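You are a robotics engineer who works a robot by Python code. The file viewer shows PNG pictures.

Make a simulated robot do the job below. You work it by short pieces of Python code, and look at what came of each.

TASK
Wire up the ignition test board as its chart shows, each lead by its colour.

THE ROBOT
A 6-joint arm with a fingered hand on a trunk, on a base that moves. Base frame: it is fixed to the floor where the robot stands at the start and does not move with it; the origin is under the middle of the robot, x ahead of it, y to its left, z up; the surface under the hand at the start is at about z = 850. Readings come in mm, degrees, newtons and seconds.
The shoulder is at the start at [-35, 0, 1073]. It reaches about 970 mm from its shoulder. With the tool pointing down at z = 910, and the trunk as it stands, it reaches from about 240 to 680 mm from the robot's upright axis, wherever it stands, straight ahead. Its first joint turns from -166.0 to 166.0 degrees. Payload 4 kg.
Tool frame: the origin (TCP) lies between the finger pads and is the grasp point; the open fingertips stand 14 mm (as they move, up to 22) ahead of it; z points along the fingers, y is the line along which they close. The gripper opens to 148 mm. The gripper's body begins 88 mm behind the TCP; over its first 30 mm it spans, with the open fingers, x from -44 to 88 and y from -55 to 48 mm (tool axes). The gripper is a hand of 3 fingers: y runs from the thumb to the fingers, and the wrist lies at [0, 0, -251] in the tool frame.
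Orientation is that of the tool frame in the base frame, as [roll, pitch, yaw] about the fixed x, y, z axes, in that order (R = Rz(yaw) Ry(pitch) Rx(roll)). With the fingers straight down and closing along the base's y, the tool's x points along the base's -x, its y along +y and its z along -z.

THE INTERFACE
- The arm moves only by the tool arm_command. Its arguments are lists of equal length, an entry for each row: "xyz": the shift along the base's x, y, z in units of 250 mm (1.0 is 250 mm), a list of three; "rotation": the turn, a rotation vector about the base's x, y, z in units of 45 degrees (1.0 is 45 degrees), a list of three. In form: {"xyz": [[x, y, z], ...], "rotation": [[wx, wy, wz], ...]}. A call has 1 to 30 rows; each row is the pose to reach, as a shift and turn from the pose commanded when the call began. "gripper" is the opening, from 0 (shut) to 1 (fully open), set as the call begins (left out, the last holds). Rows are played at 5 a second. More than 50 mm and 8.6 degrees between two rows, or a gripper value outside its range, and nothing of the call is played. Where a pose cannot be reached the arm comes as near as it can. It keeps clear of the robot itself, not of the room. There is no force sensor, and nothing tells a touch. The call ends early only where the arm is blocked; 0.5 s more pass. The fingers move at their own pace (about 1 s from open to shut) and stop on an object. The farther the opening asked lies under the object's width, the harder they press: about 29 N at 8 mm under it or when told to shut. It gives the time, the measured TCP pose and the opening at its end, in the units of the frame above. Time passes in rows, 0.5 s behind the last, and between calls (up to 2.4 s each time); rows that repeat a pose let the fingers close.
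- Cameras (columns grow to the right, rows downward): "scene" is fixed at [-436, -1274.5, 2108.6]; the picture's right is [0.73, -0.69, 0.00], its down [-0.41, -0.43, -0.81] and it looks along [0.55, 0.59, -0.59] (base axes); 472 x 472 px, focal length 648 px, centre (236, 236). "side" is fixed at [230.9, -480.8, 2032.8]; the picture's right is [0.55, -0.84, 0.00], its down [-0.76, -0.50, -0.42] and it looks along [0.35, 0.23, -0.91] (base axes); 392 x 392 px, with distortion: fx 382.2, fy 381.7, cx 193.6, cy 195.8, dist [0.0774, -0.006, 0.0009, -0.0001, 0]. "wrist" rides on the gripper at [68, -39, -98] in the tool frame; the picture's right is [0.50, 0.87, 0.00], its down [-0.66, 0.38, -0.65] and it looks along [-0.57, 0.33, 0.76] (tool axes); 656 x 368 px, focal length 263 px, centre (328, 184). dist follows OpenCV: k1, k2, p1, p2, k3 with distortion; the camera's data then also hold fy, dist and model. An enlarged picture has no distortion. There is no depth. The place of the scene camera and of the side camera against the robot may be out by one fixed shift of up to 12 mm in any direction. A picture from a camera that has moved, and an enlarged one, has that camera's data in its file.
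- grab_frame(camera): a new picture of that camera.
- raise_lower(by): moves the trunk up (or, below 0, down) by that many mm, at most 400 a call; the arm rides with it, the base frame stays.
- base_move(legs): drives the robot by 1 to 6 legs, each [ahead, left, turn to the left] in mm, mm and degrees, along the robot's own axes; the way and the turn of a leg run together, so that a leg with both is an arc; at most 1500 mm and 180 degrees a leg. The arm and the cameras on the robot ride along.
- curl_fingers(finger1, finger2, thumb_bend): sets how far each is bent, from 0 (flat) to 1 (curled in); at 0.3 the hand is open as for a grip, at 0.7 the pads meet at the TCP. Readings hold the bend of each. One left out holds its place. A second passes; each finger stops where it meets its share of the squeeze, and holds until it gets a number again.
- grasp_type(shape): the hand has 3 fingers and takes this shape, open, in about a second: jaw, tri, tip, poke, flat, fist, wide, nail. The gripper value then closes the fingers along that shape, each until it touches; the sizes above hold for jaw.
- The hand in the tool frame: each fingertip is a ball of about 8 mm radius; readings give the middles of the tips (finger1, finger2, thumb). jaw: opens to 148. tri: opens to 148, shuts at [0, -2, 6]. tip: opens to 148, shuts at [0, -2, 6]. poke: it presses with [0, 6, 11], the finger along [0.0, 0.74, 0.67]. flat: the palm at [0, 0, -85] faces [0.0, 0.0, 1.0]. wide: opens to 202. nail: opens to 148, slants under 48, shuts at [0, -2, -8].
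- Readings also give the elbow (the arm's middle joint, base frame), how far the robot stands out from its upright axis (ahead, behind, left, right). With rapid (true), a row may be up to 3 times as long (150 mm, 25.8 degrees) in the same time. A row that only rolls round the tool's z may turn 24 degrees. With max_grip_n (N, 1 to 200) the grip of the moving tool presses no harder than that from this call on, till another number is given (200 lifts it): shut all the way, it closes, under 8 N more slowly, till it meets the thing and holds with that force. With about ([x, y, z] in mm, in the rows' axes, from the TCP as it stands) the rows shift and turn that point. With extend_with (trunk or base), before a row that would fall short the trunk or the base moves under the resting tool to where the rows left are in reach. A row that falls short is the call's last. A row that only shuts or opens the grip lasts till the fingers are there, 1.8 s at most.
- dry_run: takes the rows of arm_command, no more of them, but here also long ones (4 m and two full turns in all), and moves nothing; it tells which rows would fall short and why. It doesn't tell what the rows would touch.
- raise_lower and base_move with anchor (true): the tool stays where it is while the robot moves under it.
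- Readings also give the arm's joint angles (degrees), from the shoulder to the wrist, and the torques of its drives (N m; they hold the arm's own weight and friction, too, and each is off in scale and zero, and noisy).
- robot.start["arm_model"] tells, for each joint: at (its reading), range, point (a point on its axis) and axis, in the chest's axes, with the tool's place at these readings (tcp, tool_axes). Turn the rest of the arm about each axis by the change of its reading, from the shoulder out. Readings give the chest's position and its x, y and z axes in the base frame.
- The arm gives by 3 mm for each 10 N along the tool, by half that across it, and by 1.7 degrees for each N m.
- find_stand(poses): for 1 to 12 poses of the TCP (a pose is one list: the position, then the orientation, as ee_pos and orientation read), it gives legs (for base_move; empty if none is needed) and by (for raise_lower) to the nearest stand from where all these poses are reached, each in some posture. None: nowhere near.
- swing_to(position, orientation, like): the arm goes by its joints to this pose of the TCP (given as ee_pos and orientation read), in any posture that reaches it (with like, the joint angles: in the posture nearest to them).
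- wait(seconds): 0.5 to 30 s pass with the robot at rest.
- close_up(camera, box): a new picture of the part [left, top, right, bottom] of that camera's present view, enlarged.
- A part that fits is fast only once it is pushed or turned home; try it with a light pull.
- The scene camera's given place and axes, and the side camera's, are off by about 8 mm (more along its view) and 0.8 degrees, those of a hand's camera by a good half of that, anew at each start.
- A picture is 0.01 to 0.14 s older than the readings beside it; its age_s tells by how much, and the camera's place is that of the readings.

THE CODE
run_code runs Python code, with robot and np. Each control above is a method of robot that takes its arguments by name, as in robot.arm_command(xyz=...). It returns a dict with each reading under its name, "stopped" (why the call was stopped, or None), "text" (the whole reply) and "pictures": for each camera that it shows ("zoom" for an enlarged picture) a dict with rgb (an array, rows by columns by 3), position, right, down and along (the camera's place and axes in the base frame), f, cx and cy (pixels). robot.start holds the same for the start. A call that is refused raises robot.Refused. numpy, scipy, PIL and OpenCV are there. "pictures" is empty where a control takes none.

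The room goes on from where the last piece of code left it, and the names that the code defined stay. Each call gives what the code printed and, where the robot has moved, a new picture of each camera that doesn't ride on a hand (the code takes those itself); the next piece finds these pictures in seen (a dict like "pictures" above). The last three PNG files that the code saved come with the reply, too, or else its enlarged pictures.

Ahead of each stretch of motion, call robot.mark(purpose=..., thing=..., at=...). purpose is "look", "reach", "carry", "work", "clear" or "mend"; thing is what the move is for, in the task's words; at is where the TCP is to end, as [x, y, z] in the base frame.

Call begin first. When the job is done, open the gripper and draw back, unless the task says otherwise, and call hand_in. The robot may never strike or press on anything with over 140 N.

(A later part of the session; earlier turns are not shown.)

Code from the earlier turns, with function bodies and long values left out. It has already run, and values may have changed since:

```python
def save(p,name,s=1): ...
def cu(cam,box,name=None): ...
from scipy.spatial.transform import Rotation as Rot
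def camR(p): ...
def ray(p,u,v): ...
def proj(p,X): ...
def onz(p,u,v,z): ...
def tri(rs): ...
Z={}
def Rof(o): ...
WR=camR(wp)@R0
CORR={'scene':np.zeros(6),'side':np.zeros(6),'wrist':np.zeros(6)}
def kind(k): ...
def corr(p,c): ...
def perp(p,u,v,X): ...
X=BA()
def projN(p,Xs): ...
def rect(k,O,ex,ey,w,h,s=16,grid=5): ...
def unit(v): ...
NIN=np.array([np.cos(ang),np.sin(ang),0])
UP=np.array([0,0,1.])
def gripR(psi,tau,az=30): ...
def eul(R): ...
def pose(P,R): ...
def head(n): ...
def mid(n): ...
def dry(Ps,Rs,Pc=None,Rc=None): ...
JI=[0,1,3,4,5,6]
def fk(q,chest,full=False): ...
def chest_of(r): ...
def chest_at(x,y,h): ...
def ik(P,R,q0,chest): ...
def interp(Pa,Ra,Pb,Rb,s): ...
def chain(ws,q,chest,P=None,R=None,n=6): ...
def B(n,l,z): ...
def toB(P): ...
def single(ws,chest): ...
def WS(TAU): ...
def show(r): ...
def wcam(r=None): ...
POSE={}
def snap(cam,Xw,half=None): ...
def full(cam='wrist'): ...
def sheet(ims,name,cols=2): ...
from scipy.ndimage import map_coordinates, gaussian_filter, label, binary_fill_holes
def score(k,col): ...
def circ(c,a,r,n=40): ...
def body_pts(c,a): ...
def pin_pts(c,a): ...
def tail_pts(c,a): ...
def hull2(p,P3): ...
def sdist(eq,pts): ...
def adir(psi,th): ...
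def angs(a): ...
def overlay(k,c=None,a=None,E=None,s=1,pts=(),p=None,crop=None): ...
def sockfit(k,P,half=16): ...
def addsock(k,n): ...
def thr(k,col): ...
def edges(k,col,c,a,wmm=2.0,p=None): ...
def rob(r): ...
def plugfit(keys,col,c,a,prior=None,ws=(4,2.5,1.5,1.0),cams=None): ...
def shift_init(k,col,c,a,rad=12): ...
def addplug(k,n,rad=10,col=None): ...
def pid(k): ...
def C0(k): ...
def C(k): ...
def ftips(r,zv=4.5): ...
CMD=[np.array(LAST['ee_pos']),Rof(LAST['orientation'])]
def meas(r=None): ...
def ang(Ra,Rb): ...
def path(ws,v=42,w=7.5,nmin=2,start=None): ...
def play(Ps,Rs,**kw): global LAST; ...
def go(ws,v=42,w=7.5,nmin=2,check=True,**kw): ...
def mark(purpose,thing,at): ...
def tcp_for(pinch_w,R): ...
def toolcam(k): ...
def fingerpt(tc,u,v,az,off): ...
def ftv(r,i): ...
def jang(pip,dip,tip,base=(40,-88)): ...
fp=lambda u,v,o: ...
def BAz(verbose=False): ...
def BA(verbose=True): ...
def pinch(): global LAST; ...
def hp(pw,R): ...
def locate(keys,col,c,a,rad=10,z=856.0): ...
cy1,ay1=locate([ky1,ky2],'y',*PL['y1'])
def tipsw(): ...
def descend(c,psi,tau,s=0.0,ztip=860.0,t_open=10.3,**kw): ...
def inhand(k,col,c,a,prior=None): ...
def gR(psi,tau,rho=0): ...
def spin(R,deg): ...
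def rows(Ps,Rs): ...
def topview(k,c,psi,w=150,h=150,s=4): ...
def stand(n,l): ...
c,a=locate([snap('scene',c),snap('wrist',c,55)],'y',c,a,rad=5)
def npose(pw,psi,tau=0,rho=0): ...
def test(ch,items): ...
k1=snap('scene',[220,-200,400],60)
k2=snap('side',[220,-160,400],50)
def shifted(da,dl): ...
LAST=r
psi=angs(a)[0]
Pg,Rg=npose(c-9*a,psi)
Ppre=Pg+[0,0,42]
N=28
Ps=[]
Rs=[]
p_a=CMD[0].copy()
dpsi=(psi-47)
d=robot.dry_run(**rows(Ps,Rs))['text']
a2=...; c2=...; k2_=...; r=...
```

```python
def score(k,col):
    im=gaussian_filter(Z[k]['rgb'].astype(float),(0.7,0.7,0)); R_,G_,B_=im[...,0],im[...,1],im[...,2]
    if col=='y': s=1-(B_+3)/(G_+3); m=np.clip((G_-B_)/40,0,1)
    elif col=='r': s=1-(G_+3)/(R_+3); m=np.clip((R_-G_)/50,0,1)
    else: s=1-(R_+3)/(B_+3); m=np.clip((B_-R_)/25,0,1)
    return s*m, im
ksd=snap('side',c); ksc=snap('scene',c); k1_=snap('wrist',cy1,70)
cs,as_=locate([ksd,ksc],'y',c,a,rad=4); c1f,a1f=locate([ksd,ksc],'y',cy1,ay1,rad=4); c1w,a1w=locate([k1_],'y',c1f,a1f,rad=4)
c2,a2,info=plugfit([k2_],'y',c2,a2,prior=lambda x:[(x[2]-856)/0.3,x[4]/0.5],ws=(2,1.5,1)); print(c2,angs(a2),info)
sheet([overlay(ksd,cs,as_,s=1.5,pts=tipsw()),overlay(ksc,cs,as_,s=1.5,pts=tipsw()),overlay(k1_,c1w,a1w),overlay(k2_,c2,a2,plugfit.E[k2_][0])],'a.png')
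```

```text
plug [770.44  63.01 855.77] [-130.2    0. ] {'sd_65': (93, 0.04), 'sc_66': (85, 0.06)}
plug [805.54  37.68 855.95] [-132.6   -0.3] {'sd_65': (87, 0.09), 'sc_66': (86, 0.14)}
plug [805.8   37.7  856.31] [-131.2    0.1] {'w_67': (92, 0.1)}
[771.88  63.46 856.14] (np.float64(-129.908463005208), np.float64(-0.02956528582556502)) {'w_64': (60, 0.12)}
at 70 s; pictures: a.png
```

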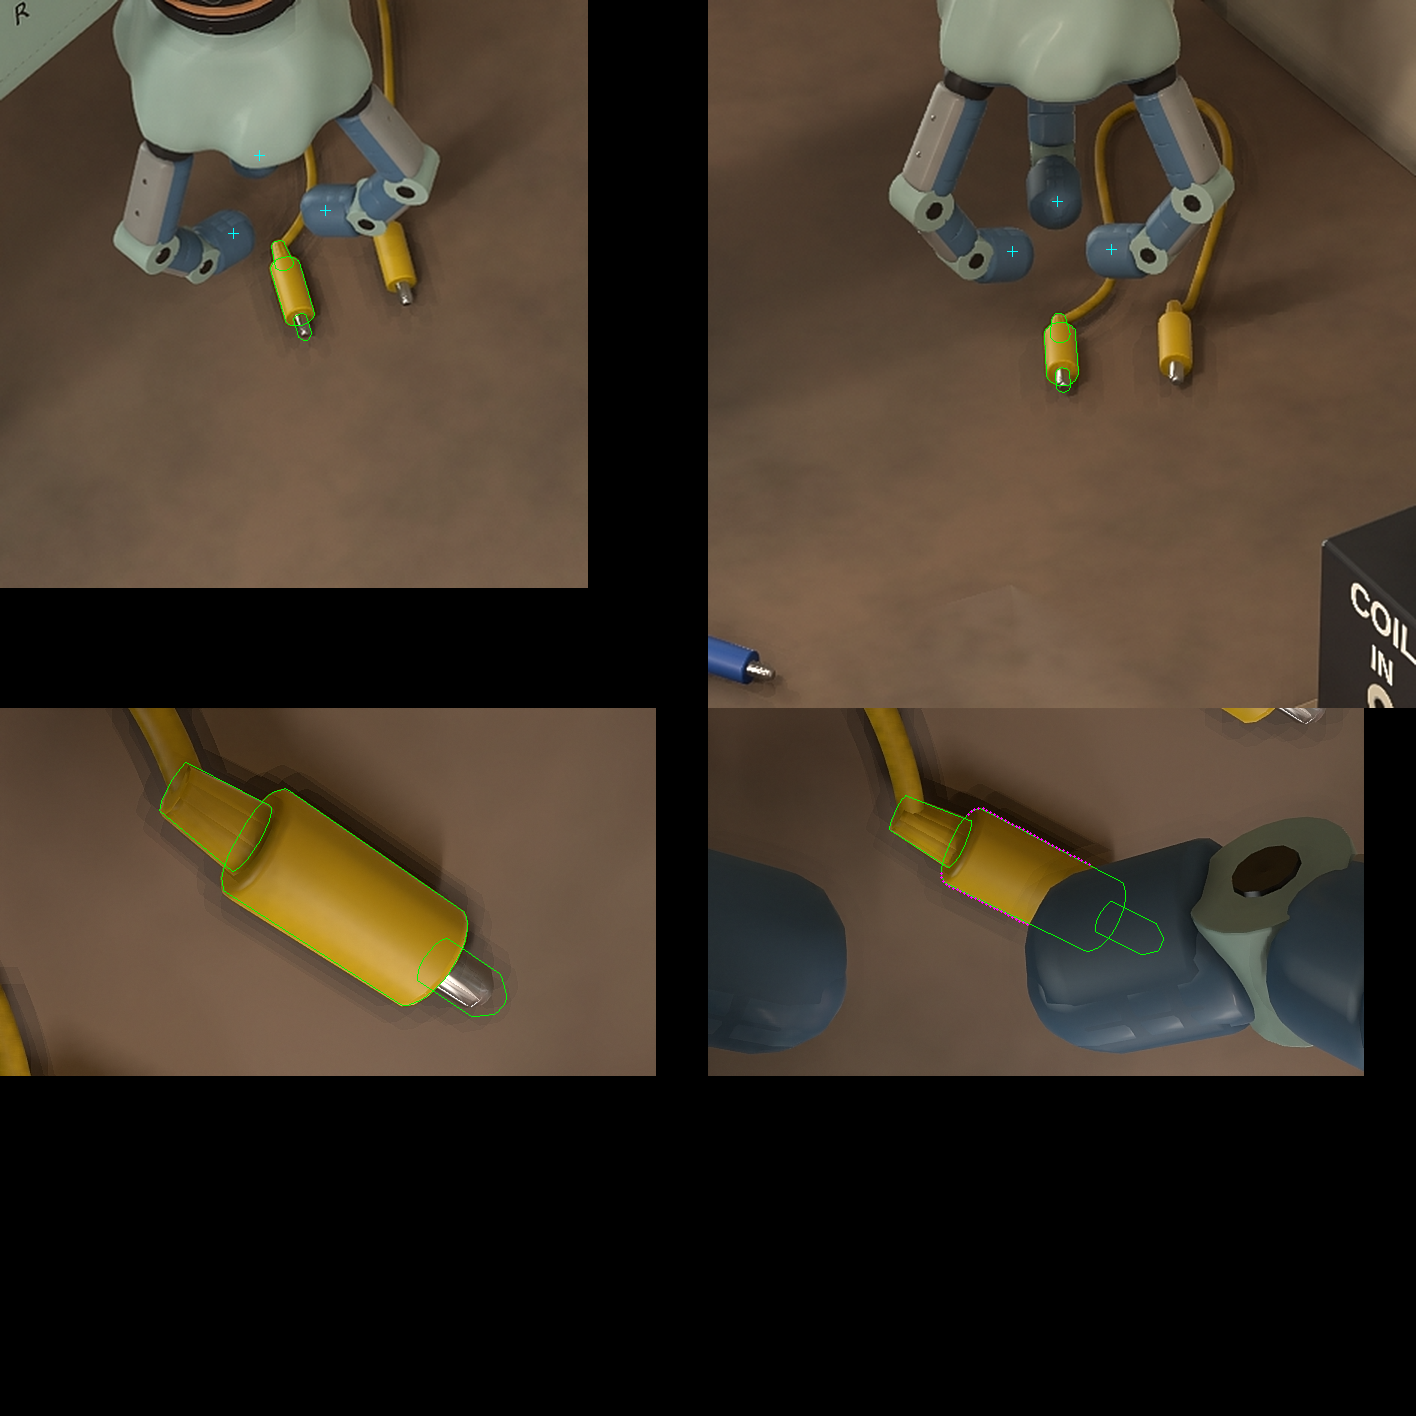

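```python
c=np.array([771.0,63.2,856]); a=adir(-130.1,0)
def ndown(c,a,d=21.5,side=0.0,z=850.4,**kw):
    psi=angs(a)[0]; lf=np.cross(UP,adir(psi,0))
    Pg,Rg=npose(c-(d-13)*adir(psi,0)+side*lf,psi); Pg[2]=z
    P,R=meas(); dP=P-CMD[0]
    r=go([(Pg-0.5*dP*[1,1,0],Rg)],v=11,nmin=5,**kw); P,R=meas(); print('tips',np.array(tipsw()),'err',P-Pg)
ndown(c,a,side=-2.5)
P,R=meas(); k4=snap('wrist',P+R@[0,5,-5],130); c2,a2=locate([k4],'y',c,a,rad=3); print('in tool',R.T@(c2-P))
ksc=snap('scene',c); ksd=snap('side',c)
overlay(k4,c2,a2,plugfit.E[k4][0],s=2,pts=tipsw()).save('a.png'); sheet([overlay(ksc,s=2),overlay(ksd,s=2)],'b.png')
```

```text
rows 6 err [ 0.13 -0.68  2.4 ] [-0.1   0.35  0.4 ]
{'stopped': None, 'time': 71.3, 'ee_pos': [779.7, 76.8, 852.8], 'orientation': [179.7, 0.2, -39.7], 'finger_gap': 24.9, 'bend': [0.69, 0.69, 0.56], 'fingertips': [[18.4, 10.2, -7.4], [-18.4, 10.7, -7.8], [-0.1, -21.3, -8.9]], 'joint angles': [-7.6, 64.5, 0.0, 31.2, -1.4, 75.3, 127.4], 'joint torques': [-0.6, -26.53, -0.41, -7.67, 0.06, 0.09, -0.01]}
tips [[787.39  57.21 860.19]
 [758.76  80.33 860.72]
 [793.28  93.27 861.59]] err [ 0.31 -0.25  2.4 ]
plug [770.87  63.2  856.13] [-130.     0.1] {'w_68': (58, 0.03)}
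in tool [ 1.88 16.12 -3.25]
at 71 s; pictures: scene, side, a.png, b.png
```

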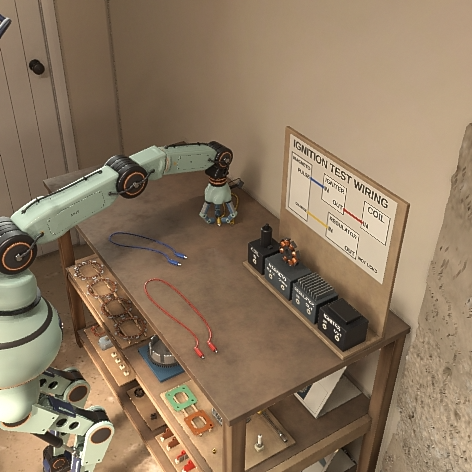

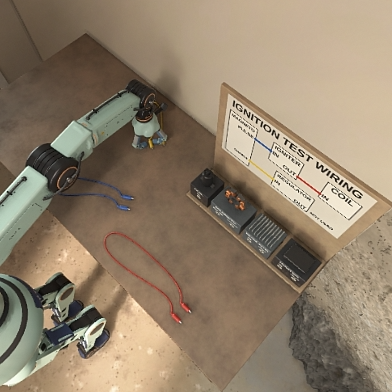

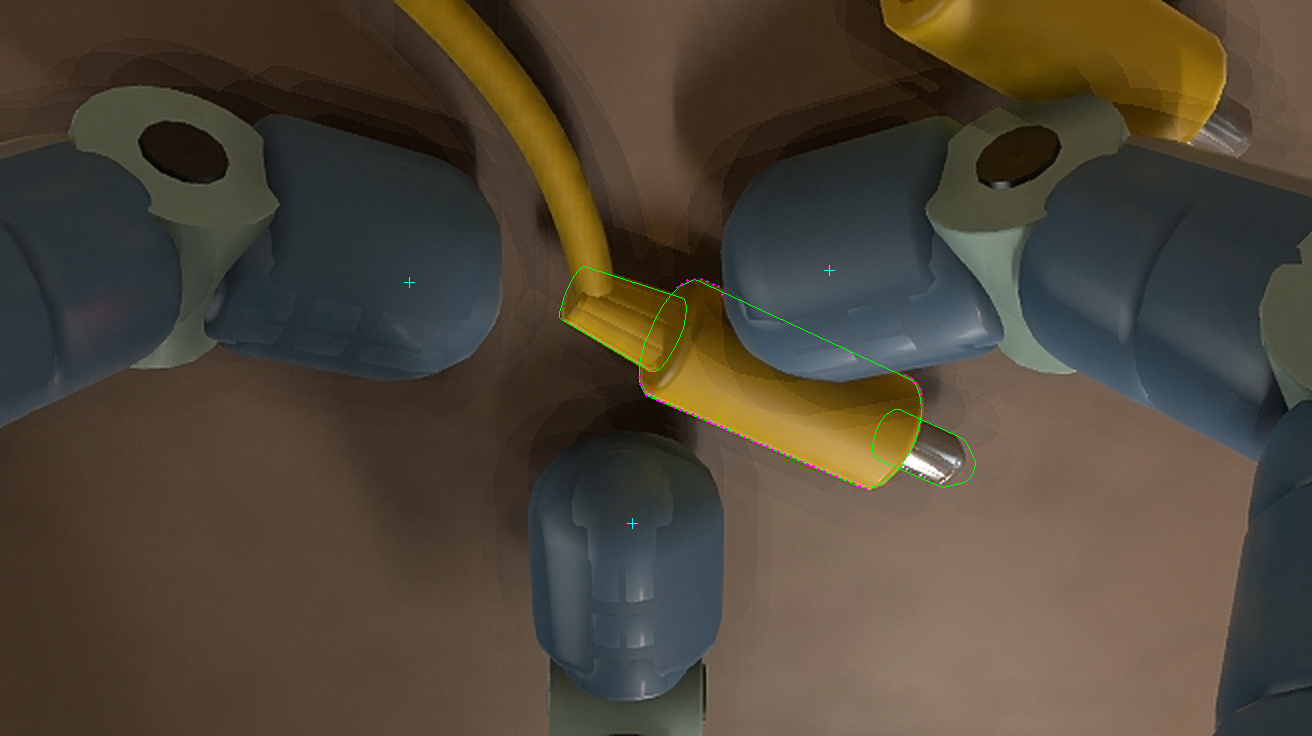

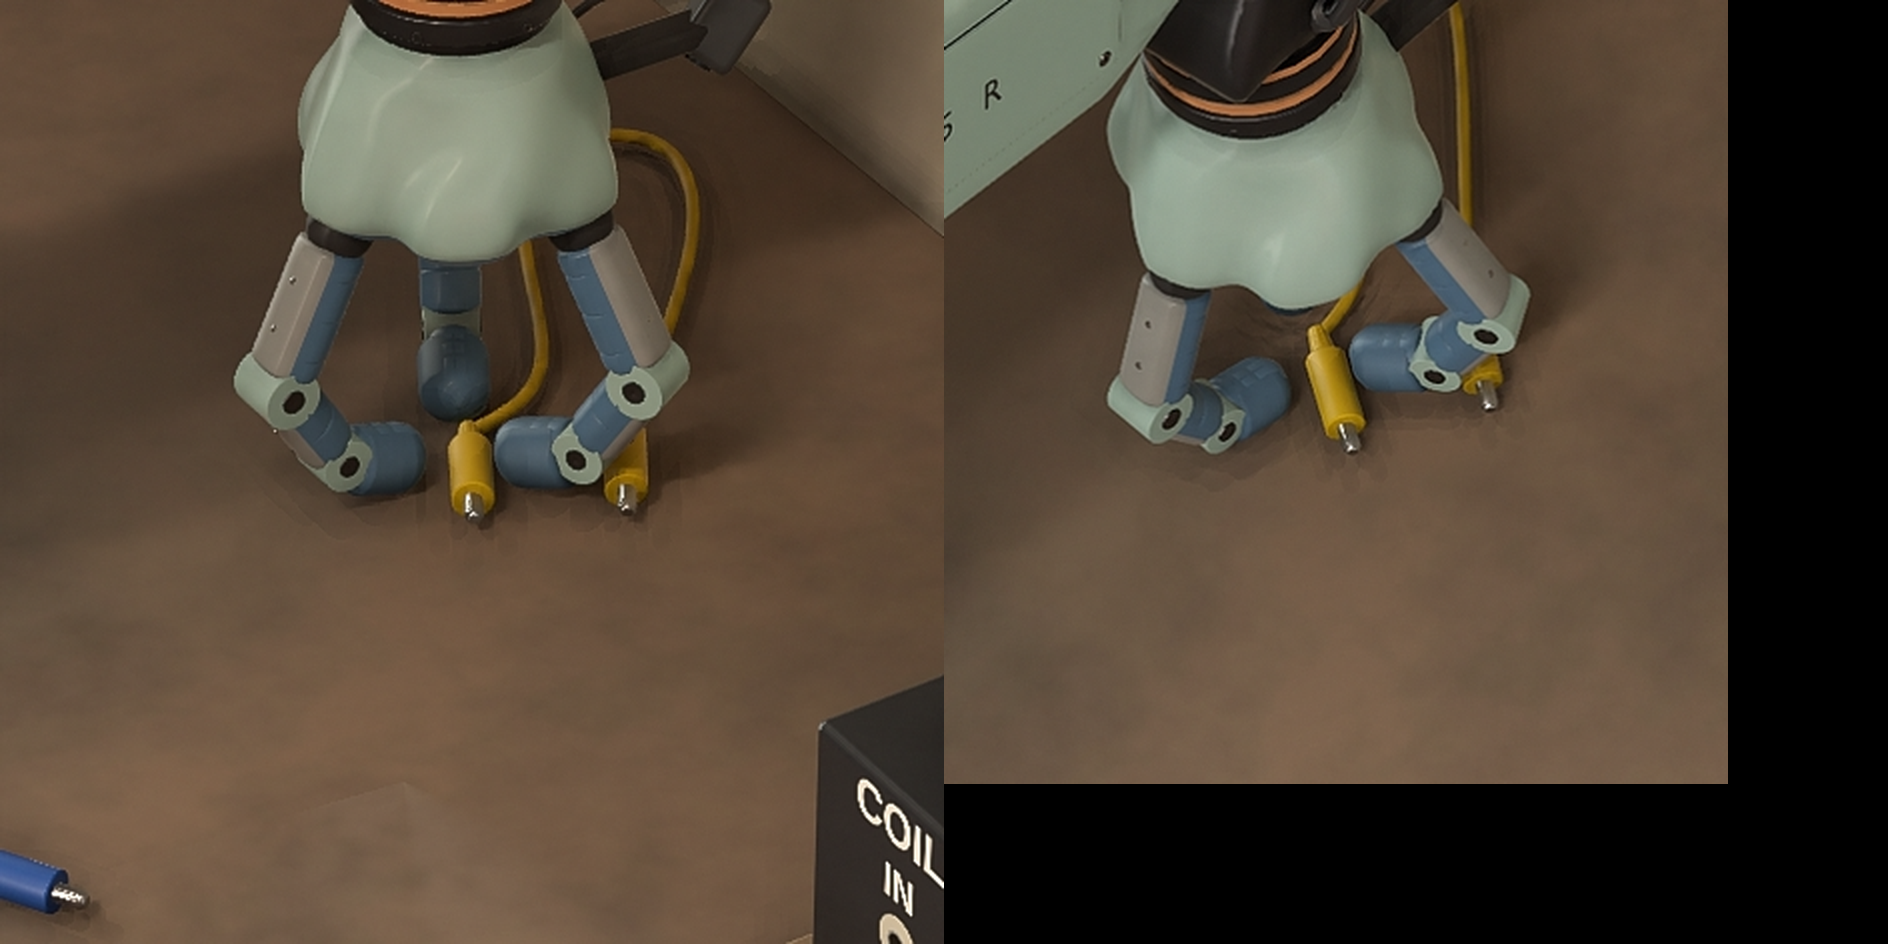

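```python
r=play([CMD[0].copy()],[CMD[1]],gripper=0.0,max_grip_n=5); print(np.array(tipsw()))
P,R=meas(); k5=snap('wrist',P+R@[0,5,-5],130); ksc=snap('scene',c); ksd=snap('side',c)
c3,a3,info=plugfit([k5,ksc,ksd],'y',c2,a2); print(c3,angs(a3),info,'in tool',R.T@(c3-P),R.T@a3)
overlay(k5,c3,a3,plugfit.E[k5][0],s=2,pts=tipsw()).save('a.png'); sheet([overlay(ksc,s=2),overlay(ksd,s=2)],'b.png')
```

```text
rows 1 err [ 0.03 -0.78  2.2 ] [-0.1   0.35  0.4 ]
{'stopped': None, 'time': 72.6, 'ee_pos': [779.6, 76.7, 852.6], 'orientation': [179.7, 0.2, -39.7], 'finger_gap': 9.6, 'bend': [0.72, 0.72, 0.61], 'fingertips': [[11.3, 5.6, -8.1], [-10.8, 5.2, -7.8], [-0.1, -12.2, -9.3]], 'joint angles': [-7.6, 64.6, 0.0, 31.2, -1.4, 75.3, 127.4], 'joint torques': [-0.52, -26.49, -0.48, -7.52, 0.03, 0.05, 0.0]}
[[784.77  65.19 860.69]
 [768.02  79.61 860.46]
 [787.37  86.17 861.84]]
[767.18  64.37 856.09] (np.float64(-133.50012704035075), np.float64(-0.930653649160221)) {'w_71': (56, 0.05), 'sc_72': (66, 0.14), 'sd_73': (59, 0.05)} in tool [-1.69 17.44 -3.4 ] [-0.07  1.    0.02]
at 74 s; pictures: scene, side, a.png, b.png
```

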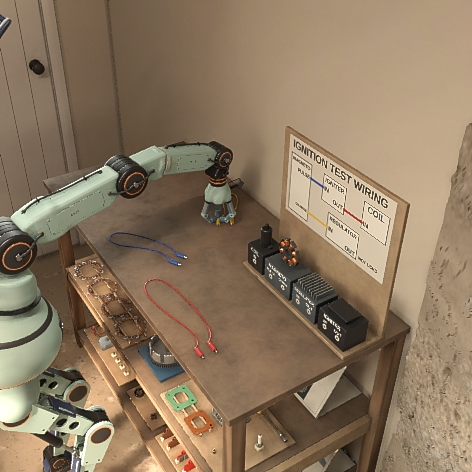

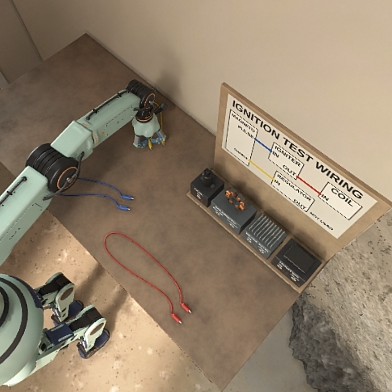

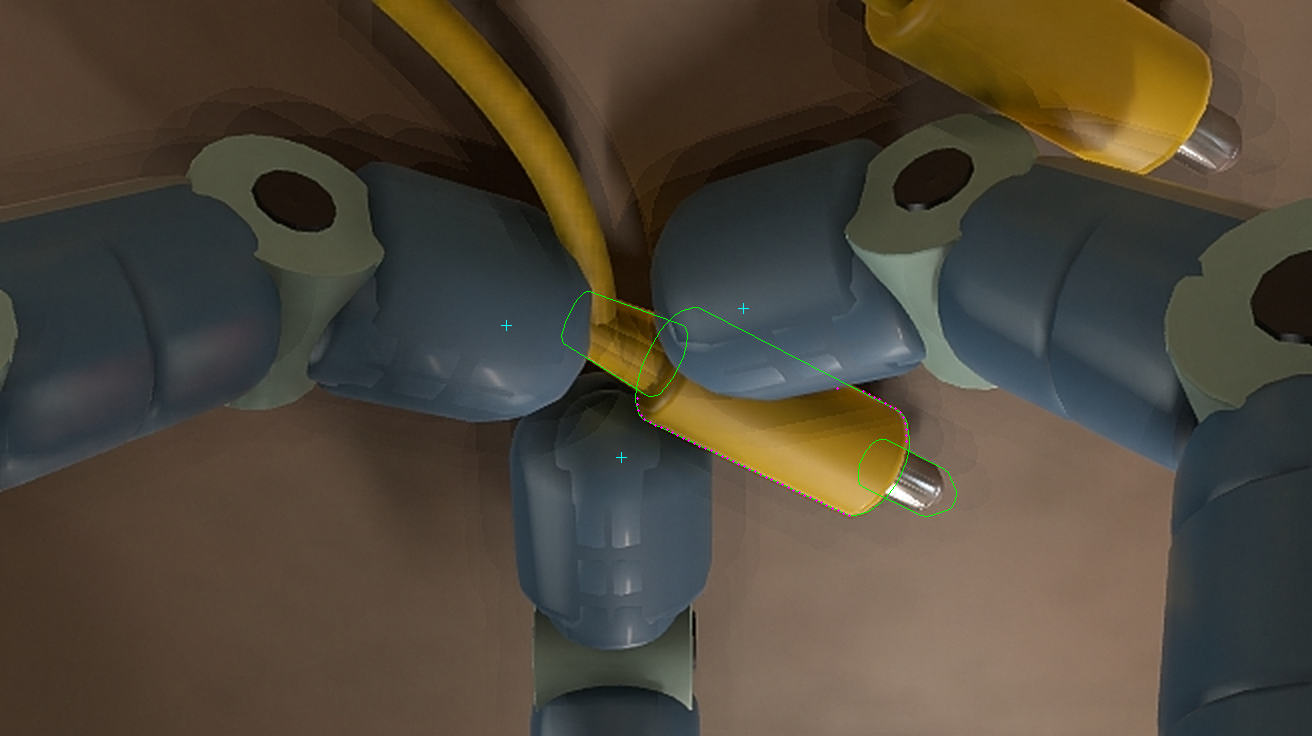

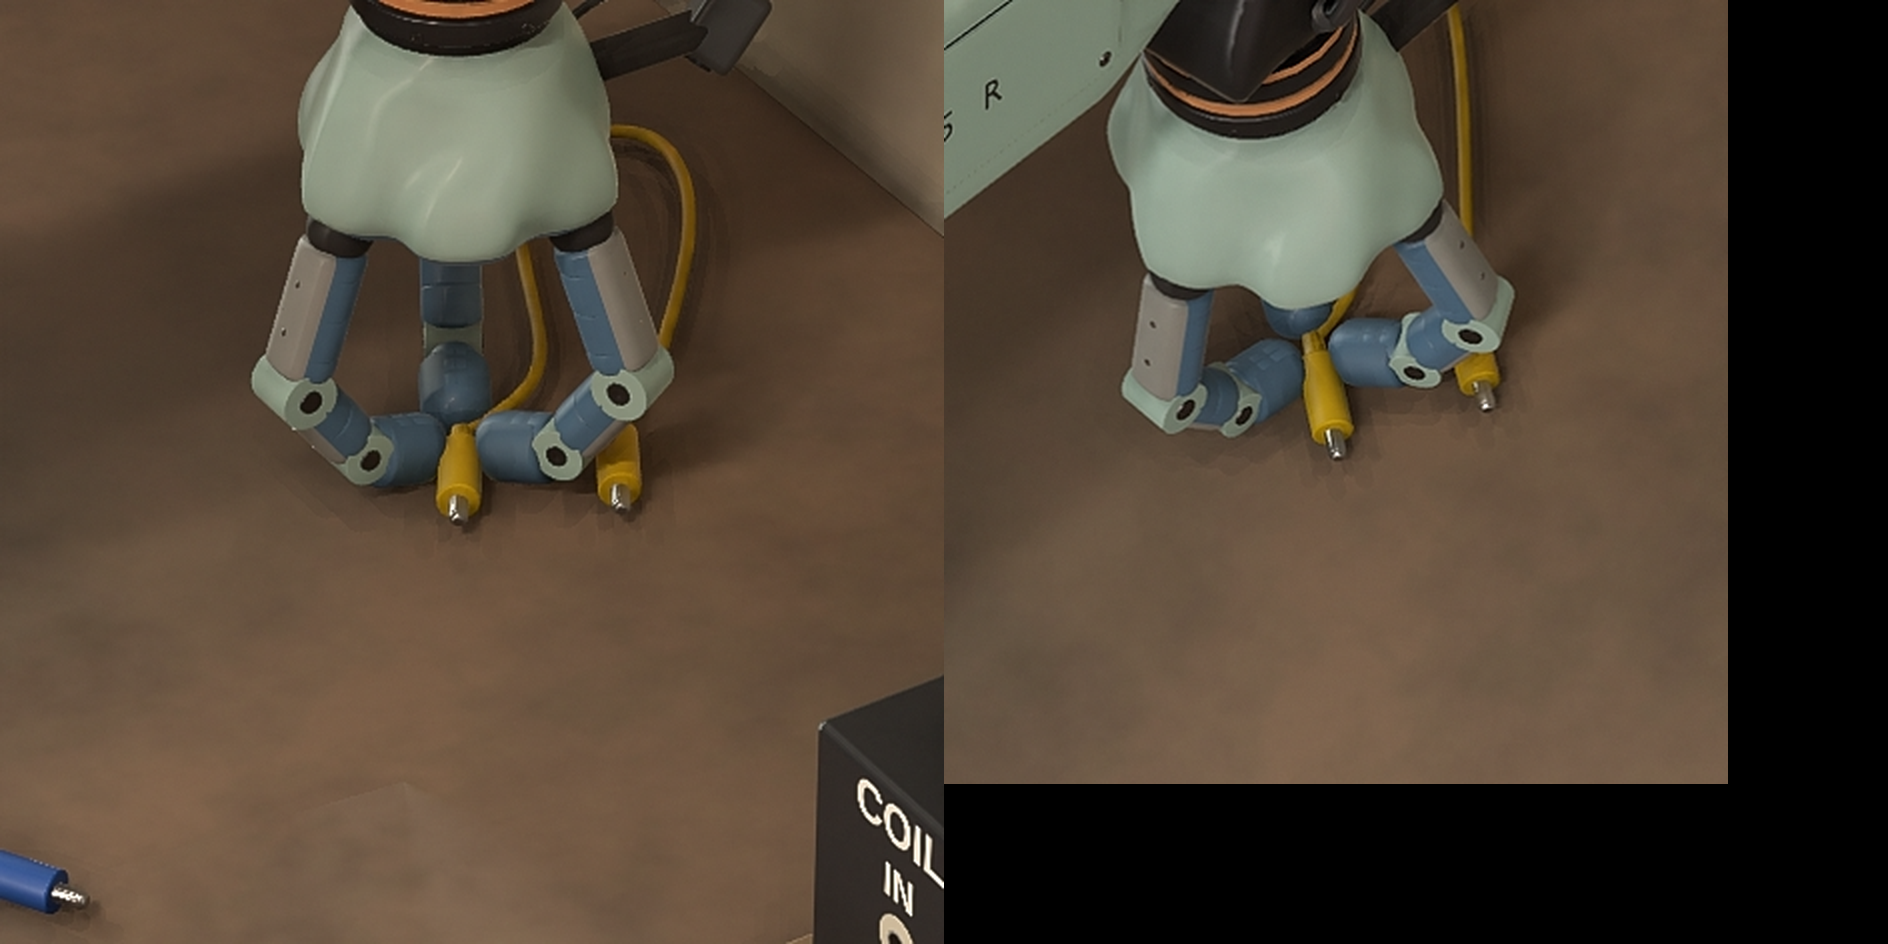

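```python
mark('carry','yellow lead',X['CHARGE']-60*NIN)
r=play([CMD[0]+[0,0,z] for z in (8,16,24)],[CMD[1]]*3); print(np.array(tipsw()))
P5,R5=meas(POSE[k5]); P,R=meas(); k6=snap('wrist',P+R@[0,5,-5],130); ksc=snap('scene',P); ksd=snap('side',P)
c4,a4,info=plugfit([k6,ksc,ksd],'y',P+R@(R5.T@(c3-P5)),R@R5.T@a3); print(c4,angs(a4),info,'in tool',R.T@(c4-P),R.T@a4)
overlay(k6,c4,a4,plugfit.E[k6][0],s=2,pts=tipsw()).save('a.png'); sheet([overlay(ksc,s=2),overlay(ksd,s=2)],'b.png')
```

```text
rows 3 err [-0.87 -1.18  1.6 ] [-0.1   0.35  0.4 ]
{'stopped': None, 'time': 75.0, 'ee_pos': [778.7, 76.3, 876.0], 'orientation': [179.7, 0.2, -39.7], 'finger_gap': 9.5, 'bend': [0.72, 0.72, 0.61], 'fingertips': [[11.3, 5.6, -8.1], [-10.8, 5.2, -7.8], [-0.1, -12.2, -9.3]], 'joint angles': [-7.6, 63.2, 0.0, 30.2, -1.4, 77.6, 127.4], 'joint torques': [-0.63, -27.33, -0.28, -7.6, 0.02, 0.15, 0.01]}
[[783.87  64.79 884.09]
 [767.12  79.21 883.86]
 [786.47  85.77 885.24]]
[766.67  64.03 879.38] (np.float64(-132.65859826098867), np.float64(0.2935550256740148)) {'w_74': (59, 0.03), 'sc_75': (73, 0.28), 'sd_76': (60, 0.12)} in tool [-1.43 17.14 -3.29] [-0.05  1.    0.  ]
at 75 s; pictures: scene, side, a.png, b.png
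```

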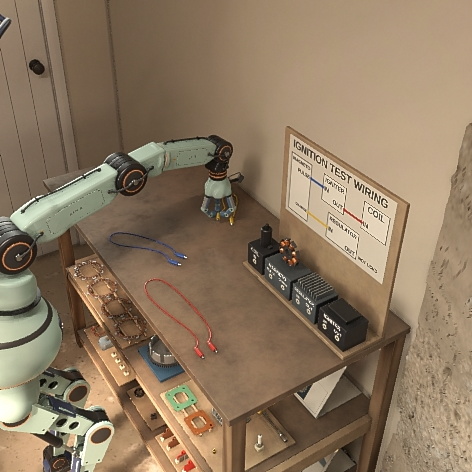

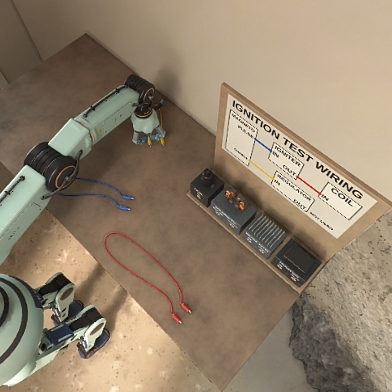

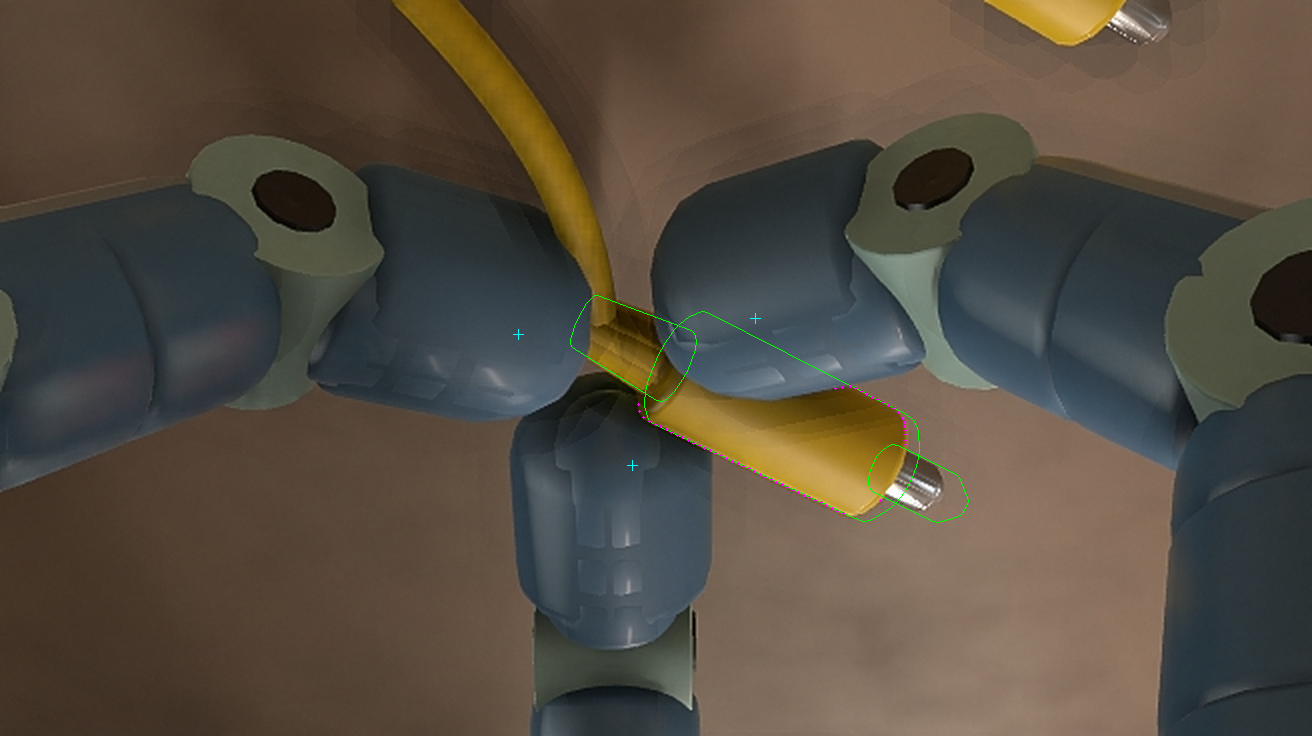

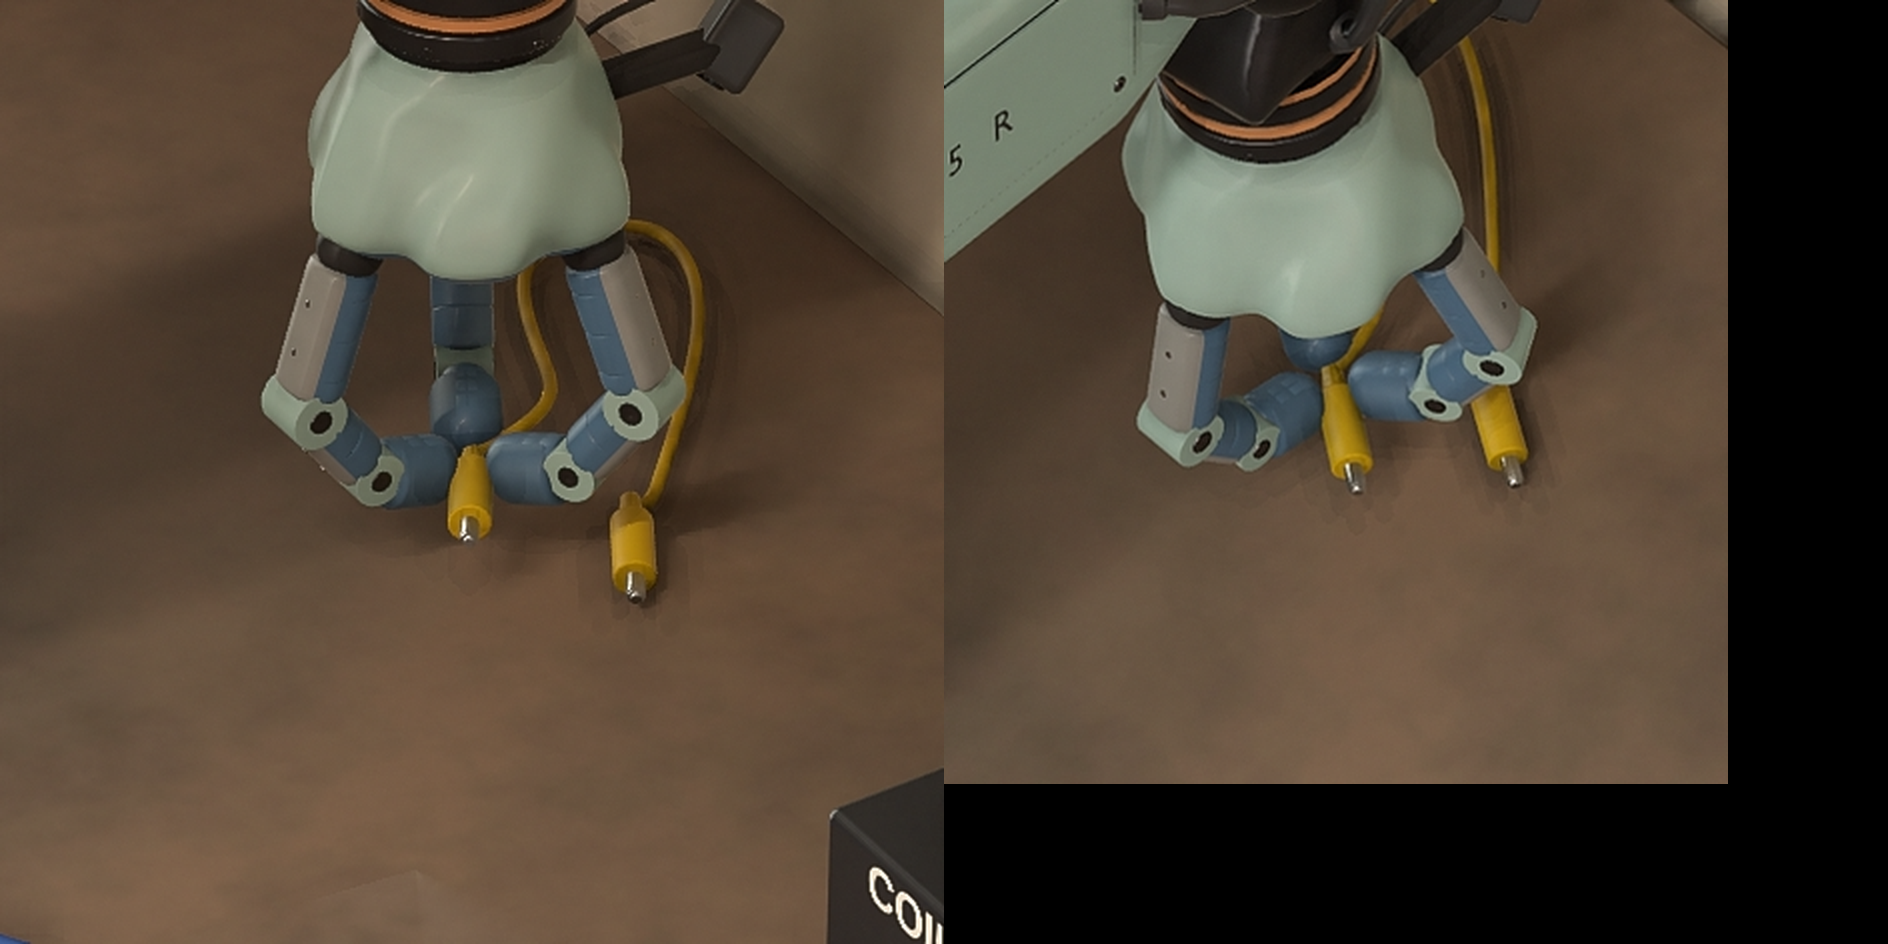

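```python
T=[]
for k in Z:
    if kind(k)=='wrist':
        P_,R_=meas(POSE[k]); T.append((pid(k),R_.T@(Z[k]['position']-P_),np.degrees(Rot.from_matrix(camR(Z[k])@R_@WR.T).as_rotvec())))
U={t[0]:t for t in T}; A_=np.array([np.r_[t[1],t[2]] for t in U.values()]); print(A_.mean(0),A_.std(0)); print(A_[-6:])
WTm=np.median(A_[:,:3],0); WRm=Rot.from_rotvec(np.radians(np.median(A_[:,3:],0))).as_matrix()@WR
def tcam(k):   # the wrist camera in the tool frame, fixed
    p={n:v for n,v in Z[k].items() if n!='rgb'}; p['position']=WTm.copy(); p['right'],p['down'],p['along']=WRm; return corr(p,CORR['wrist'])
def hpose(k):  # hand pose that belongs to a wrist picture
    R_=camR(Z[k]).T@WRm; return Z[k]['position']-R_@WTm,R_
def pin_pts(c,a): return np.vstack([circ(c+s*a,a,r,20) for s,r in ((13,2.75),(20.3,2.75),(22,1.4))])
def heldfit(k,col,ct,at,zsig=0.4):
    ct=np.array(ct,float); at=np.array(at,float)
    c2,a2,info=plugfit([k],col,ct,at,cams={k:tcam(k)},ws=(2.5,1.5,1.0,0.7),prior=lambda x:[(x[2]-ct[2])/zsig]); print('in hand',c2,a2,'yaw/pitch',np.round([np.degrees(np.arcsin(a2[0])),np.degrees(-np.arcsin(a2[2]))],1),'tip',c2+22*a2,info,plugfit.sg); return c2,a2
ct,at=heldfit(k5,'y',R5.T@(c3-P5),R5.T@a3); ct,at=heldfit(k6,'y',ct,at)
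for nm,uv in dict(DIP=(932/2,178/2)).items(): print(nm,fingerpt(tcam(k6),*uv,30,9.5))
kf=full(); save(Z[kf],'a.png',2)
```

```text
[ 67.95 -39.02 -97.76  -0.15   0.    -0.01] [0.92 0.83 0.62 0.09 0.06 0.07]
[[ 69.65 -39.19 -98.12  -0.21  -0.03   0.07]
 [ 69.96 -39.19 -97.22  -0.1    0.04   0.02]
 [ 68.1  -40.66 -98.46  -0.05  -0.09   0.08]
 [ 66.71 -38.65 -97.64  -0.36   0.08  -0.04]
 [ 66.64 -38.72 -97.74  -0.34   0.08  -0.03]
 [ 66.92 -40.12 -97.15  -0.22   0.08  -0.01]]
in hand [-1.08 17.78 -3.47] [-0.07  1.    0.03] yaw/pitch [-4.2 -1.5] tip [-2.68 39.72 -2.88] {'w_71': (55, 0.03)} [0.33 0.26 0.39 1.23 1.59]
in hand [-0.98 17.63 -3.59] [-0.09  0.99  0.05] yaw/pitch [-5.2 -2.7] tip [-2.97 39.51 -2.56] {'w_74': (56, 0.03)} [0.33 0.27 0.39 1.19 1.57]
DIP [ 34.12 -14.28]
at 75 s; pictures: a.png
```

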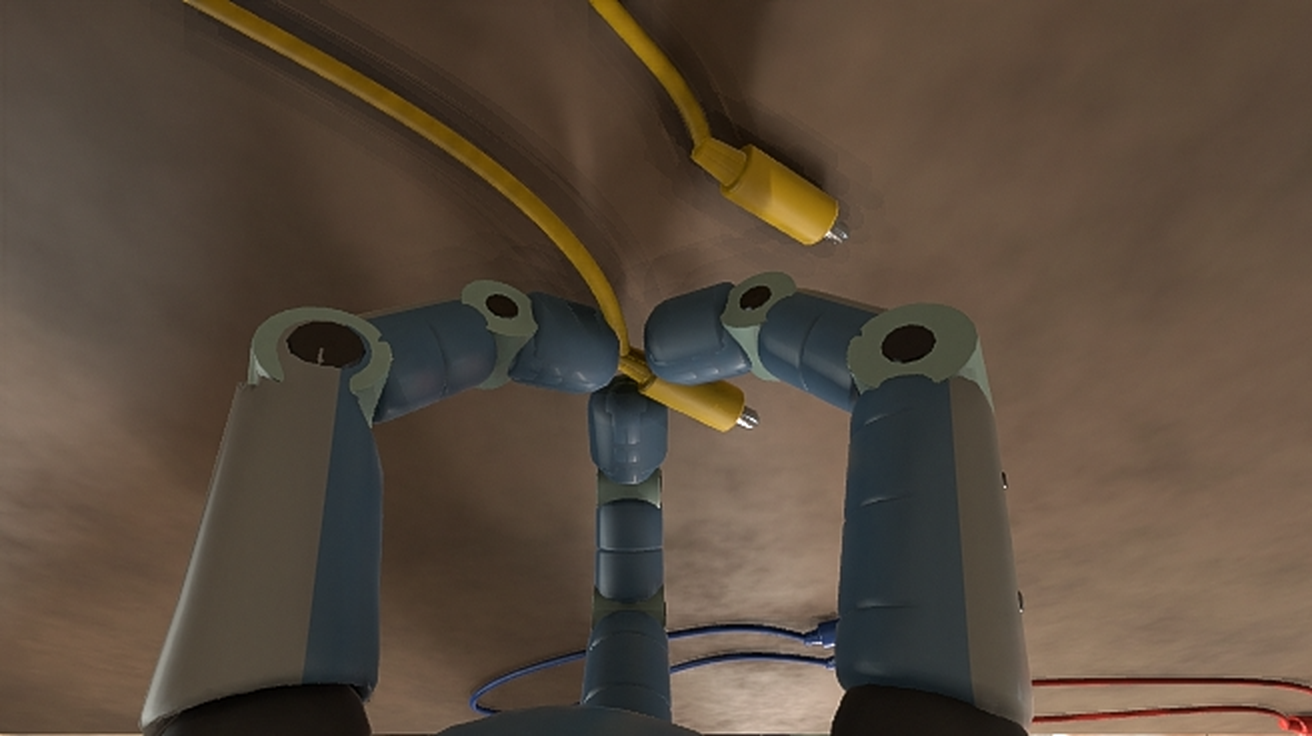

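```python
for k in ('w_20','w_22','w_34','w_43','w_44','w_48','w_49','w_68','w_71','w_74'):
    P_,R_=hpose(k); print(k,P_-meas(POSE[k])[0],[round((P_+R_@t)[2],1) for t in np.array(POSE[k]['fingertips'])])
P_,R_=hpose(k6); print('true - cmd',P_-CMD[0],np.degrees(Rot.from_matrix(R_@CMD[1].T).as_rotvec()))
tcn=tcam(kf); print('PIP',fingerpt(tcn,909/2,343/2,30,10.5),'DIP',fingerpt(tcn,756/2,298/2,30,9.5))
PIN=22.0; PSI=-10.6
def aim(sock,ct,at,gap,tau,rho=0):
    """hand pose with the pin's tip `gap` mm before the socket, plug square to the board in yaw"""
    yaw=np.degrees(np.arcsin(at[0])); R_=gR(PSI-yaw,tau,rho)
    return X[sock]-gap*NIN-R_@(ct+PIN*at),R_
Pe,Re=aim('CHARGE',ct,at,14,3)
ws=[(B(-30,305,975),gR(-118,0)),(B(-150,150,1095),gR(-90,0)),(B(-185,-50,1125),gR(-55,0)),(B(-140,-70,1010),gR(-22,1)),(Pe-22*NIN+[0,0,12],Re),(Pe,Re)]
mark('carry','yellow lead to magneto CHARGE',Pe)
Ps,Rs=path(ws,v=36); print(len(Ps)); q=np.array(LAST['joint angles'])
for p_,R_ in list(zip(Ps,Rs))[::3]:
    q,e=ik(p_,R_,q,chest_of(LAST)); print(toB(p_).round(),np.round(q[JI]),round(e,1))
```

```text
w_20 [-0.99  0.28 -0.28] [np.float64(892.7), np.float64(858.3), np.float64(858.1)]
w_22 [-0.07  1.97  0.01] [np.float64(893.4), np.float64(860.9), np.float64(859.6)]
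w_34 [-0.35  1.    1.09] [np.float64(859.9), np.float64(860.3), np.float64(887.8)]
w_43 [-1.35 -0.76 -0.22] [np.float64(859.1), np.float64(860.1), np.float64(881.1)]
w_44 [-0.22 -0.58  0.74] [np.float64(865.0), np.float64(864.9), np.float64(872.0)]
w_48 [-1.21  1.07 -0.24] [np.float64(860.8), np.float64(860.2), np.float64(904.3)]
w_49 [-0.08 -0.18 -0.08] [np.float64(861.1), np.float64(861.7), np.float64(911.2)]
w_68 [-0.65  0.53 -0.56] [np.float64(859.7), np.float64(860.1), np.float64(861.1)]
w_71 [-0.68  0.65 -0.43] [np.float64(860.3), np.float64(860.0), np.float64(861.4)]
w_74 [ 0.21  1.59 -0.86] [np.float64(883.2), np.float64(883.0), np.float64(884.4)]
true - cmd [-0.66  0.41  0.74] [-0.07  0.23  0.34]
PIP [ 53.66 -42.47] DIP [ 34.32 -14.68]
32
[ 49. 376. 878.] [ -8.  61.  34.  -1.  75. 127.] 0.0
[  8. 342. 931.] [ -5.  46.  56.  -1.  69. 119.] 0.0
[-45. 290. 991.] [ -1.  32.  72.  -0.  67. 106.] 0.0
[-101.  229. 1050.] [ 6. 21. 82.  1. 68. 88.] 0.0
[-146.  159. 1092.] [15. 14. 86.  3. 71. 66.] 0.0
[-173.   60. 1113.] [27. 15. 81.  4. 75. 38.] 0.0
[-185.  -38. 1124.] [38. 22. 70.  6. 81. 11.] 0.0
[-171.  -65. 1091.] [ 39.  27.  67.   6.  79. -10.] 0.0
[-137.  -70. 1004.] [ 37.  35.  68.   6.  69. -28.] 0.0
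[-88. -62. 913.] [ 33.  45.  63.   8.  62. -40.] 0.0
[-55. -60. 887.] [ 31.  52.  53.   7.  64. -39.] 0.0
at 75 s; pictures: none, as the robot has not moved
```

```python
Ps,Rs=path(ws,v=40); print(len(Ps))
d=robot.dry_run(**rows(Ps,Rs))['text']; print(d)
def look(sock):
    P,R=meas(); kw_=snap('wrist',P+R@[0,30,-4],90); ks_=snap('scene',X[sock]-20*NIN); kd_=snap('side',X[sock]-20*NIN); return kw_,ks_,kd_
if 'every row' in d and len(Ps)<=30:
    r=play(Ps,Rs)
    kw,ks,kd=look('CHARGE'); ct,at=heldfit(kw,'y',ct,at)
    P_,R_=hpose(kw); cw,aw=P_+R_@ct,R_@at
    overlay(kw,cw,aw,plugfit.E[kw][0],s=2,pts=[X['CHARGE']]).save('a.png'); sheet([overlay(ks,cw,aw,s=2),overlay(kd,cw,aw,s=2)],'b.png')
```

```text
30
every row is in reach
fingertips at the last pose, as now bent (base frame): [[602.0, -324.0, 897.0], [599.0, -346.0, 897.0], [583.0, -334.0, 897.0]]
rows 30 err [ 0.07 -0.72  0.55] [-0.18  0.22  0.01]
{'stopped': None, 'time': 81.3, 'ee_pos': [595.3, -335.1, 887.6], 'orientation': [177.2, 0.2, 84.6], 'finger_gap': 9.1, 'bend': [0.72, 0.73, 0.61], 'fingertips': [[11.3, 5.6, -8.1], [-10.8, 5.2, -7.8], [-0.1, -11.2, -8.9]], 'joint angles': [31.2, 53.2, 0.0, 51.3, 6.8, 65.3, -38.2], 'joint torques': [1.94, -25.68, -0.4, -7.07, 0.08, 0.02, 0.02]}
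in hand [-1.11 17.67 -3.67] [ 0.02  0.99 -0.12] yaw/pitch [1.3 6.9] tip [-0.61 39.5  -6.31] {'w_78': (49, 0.03)} [0.32 0.32 0.38 3.12 4.07]
at 81 s; pictures: scene, side, a.png, b.png
```

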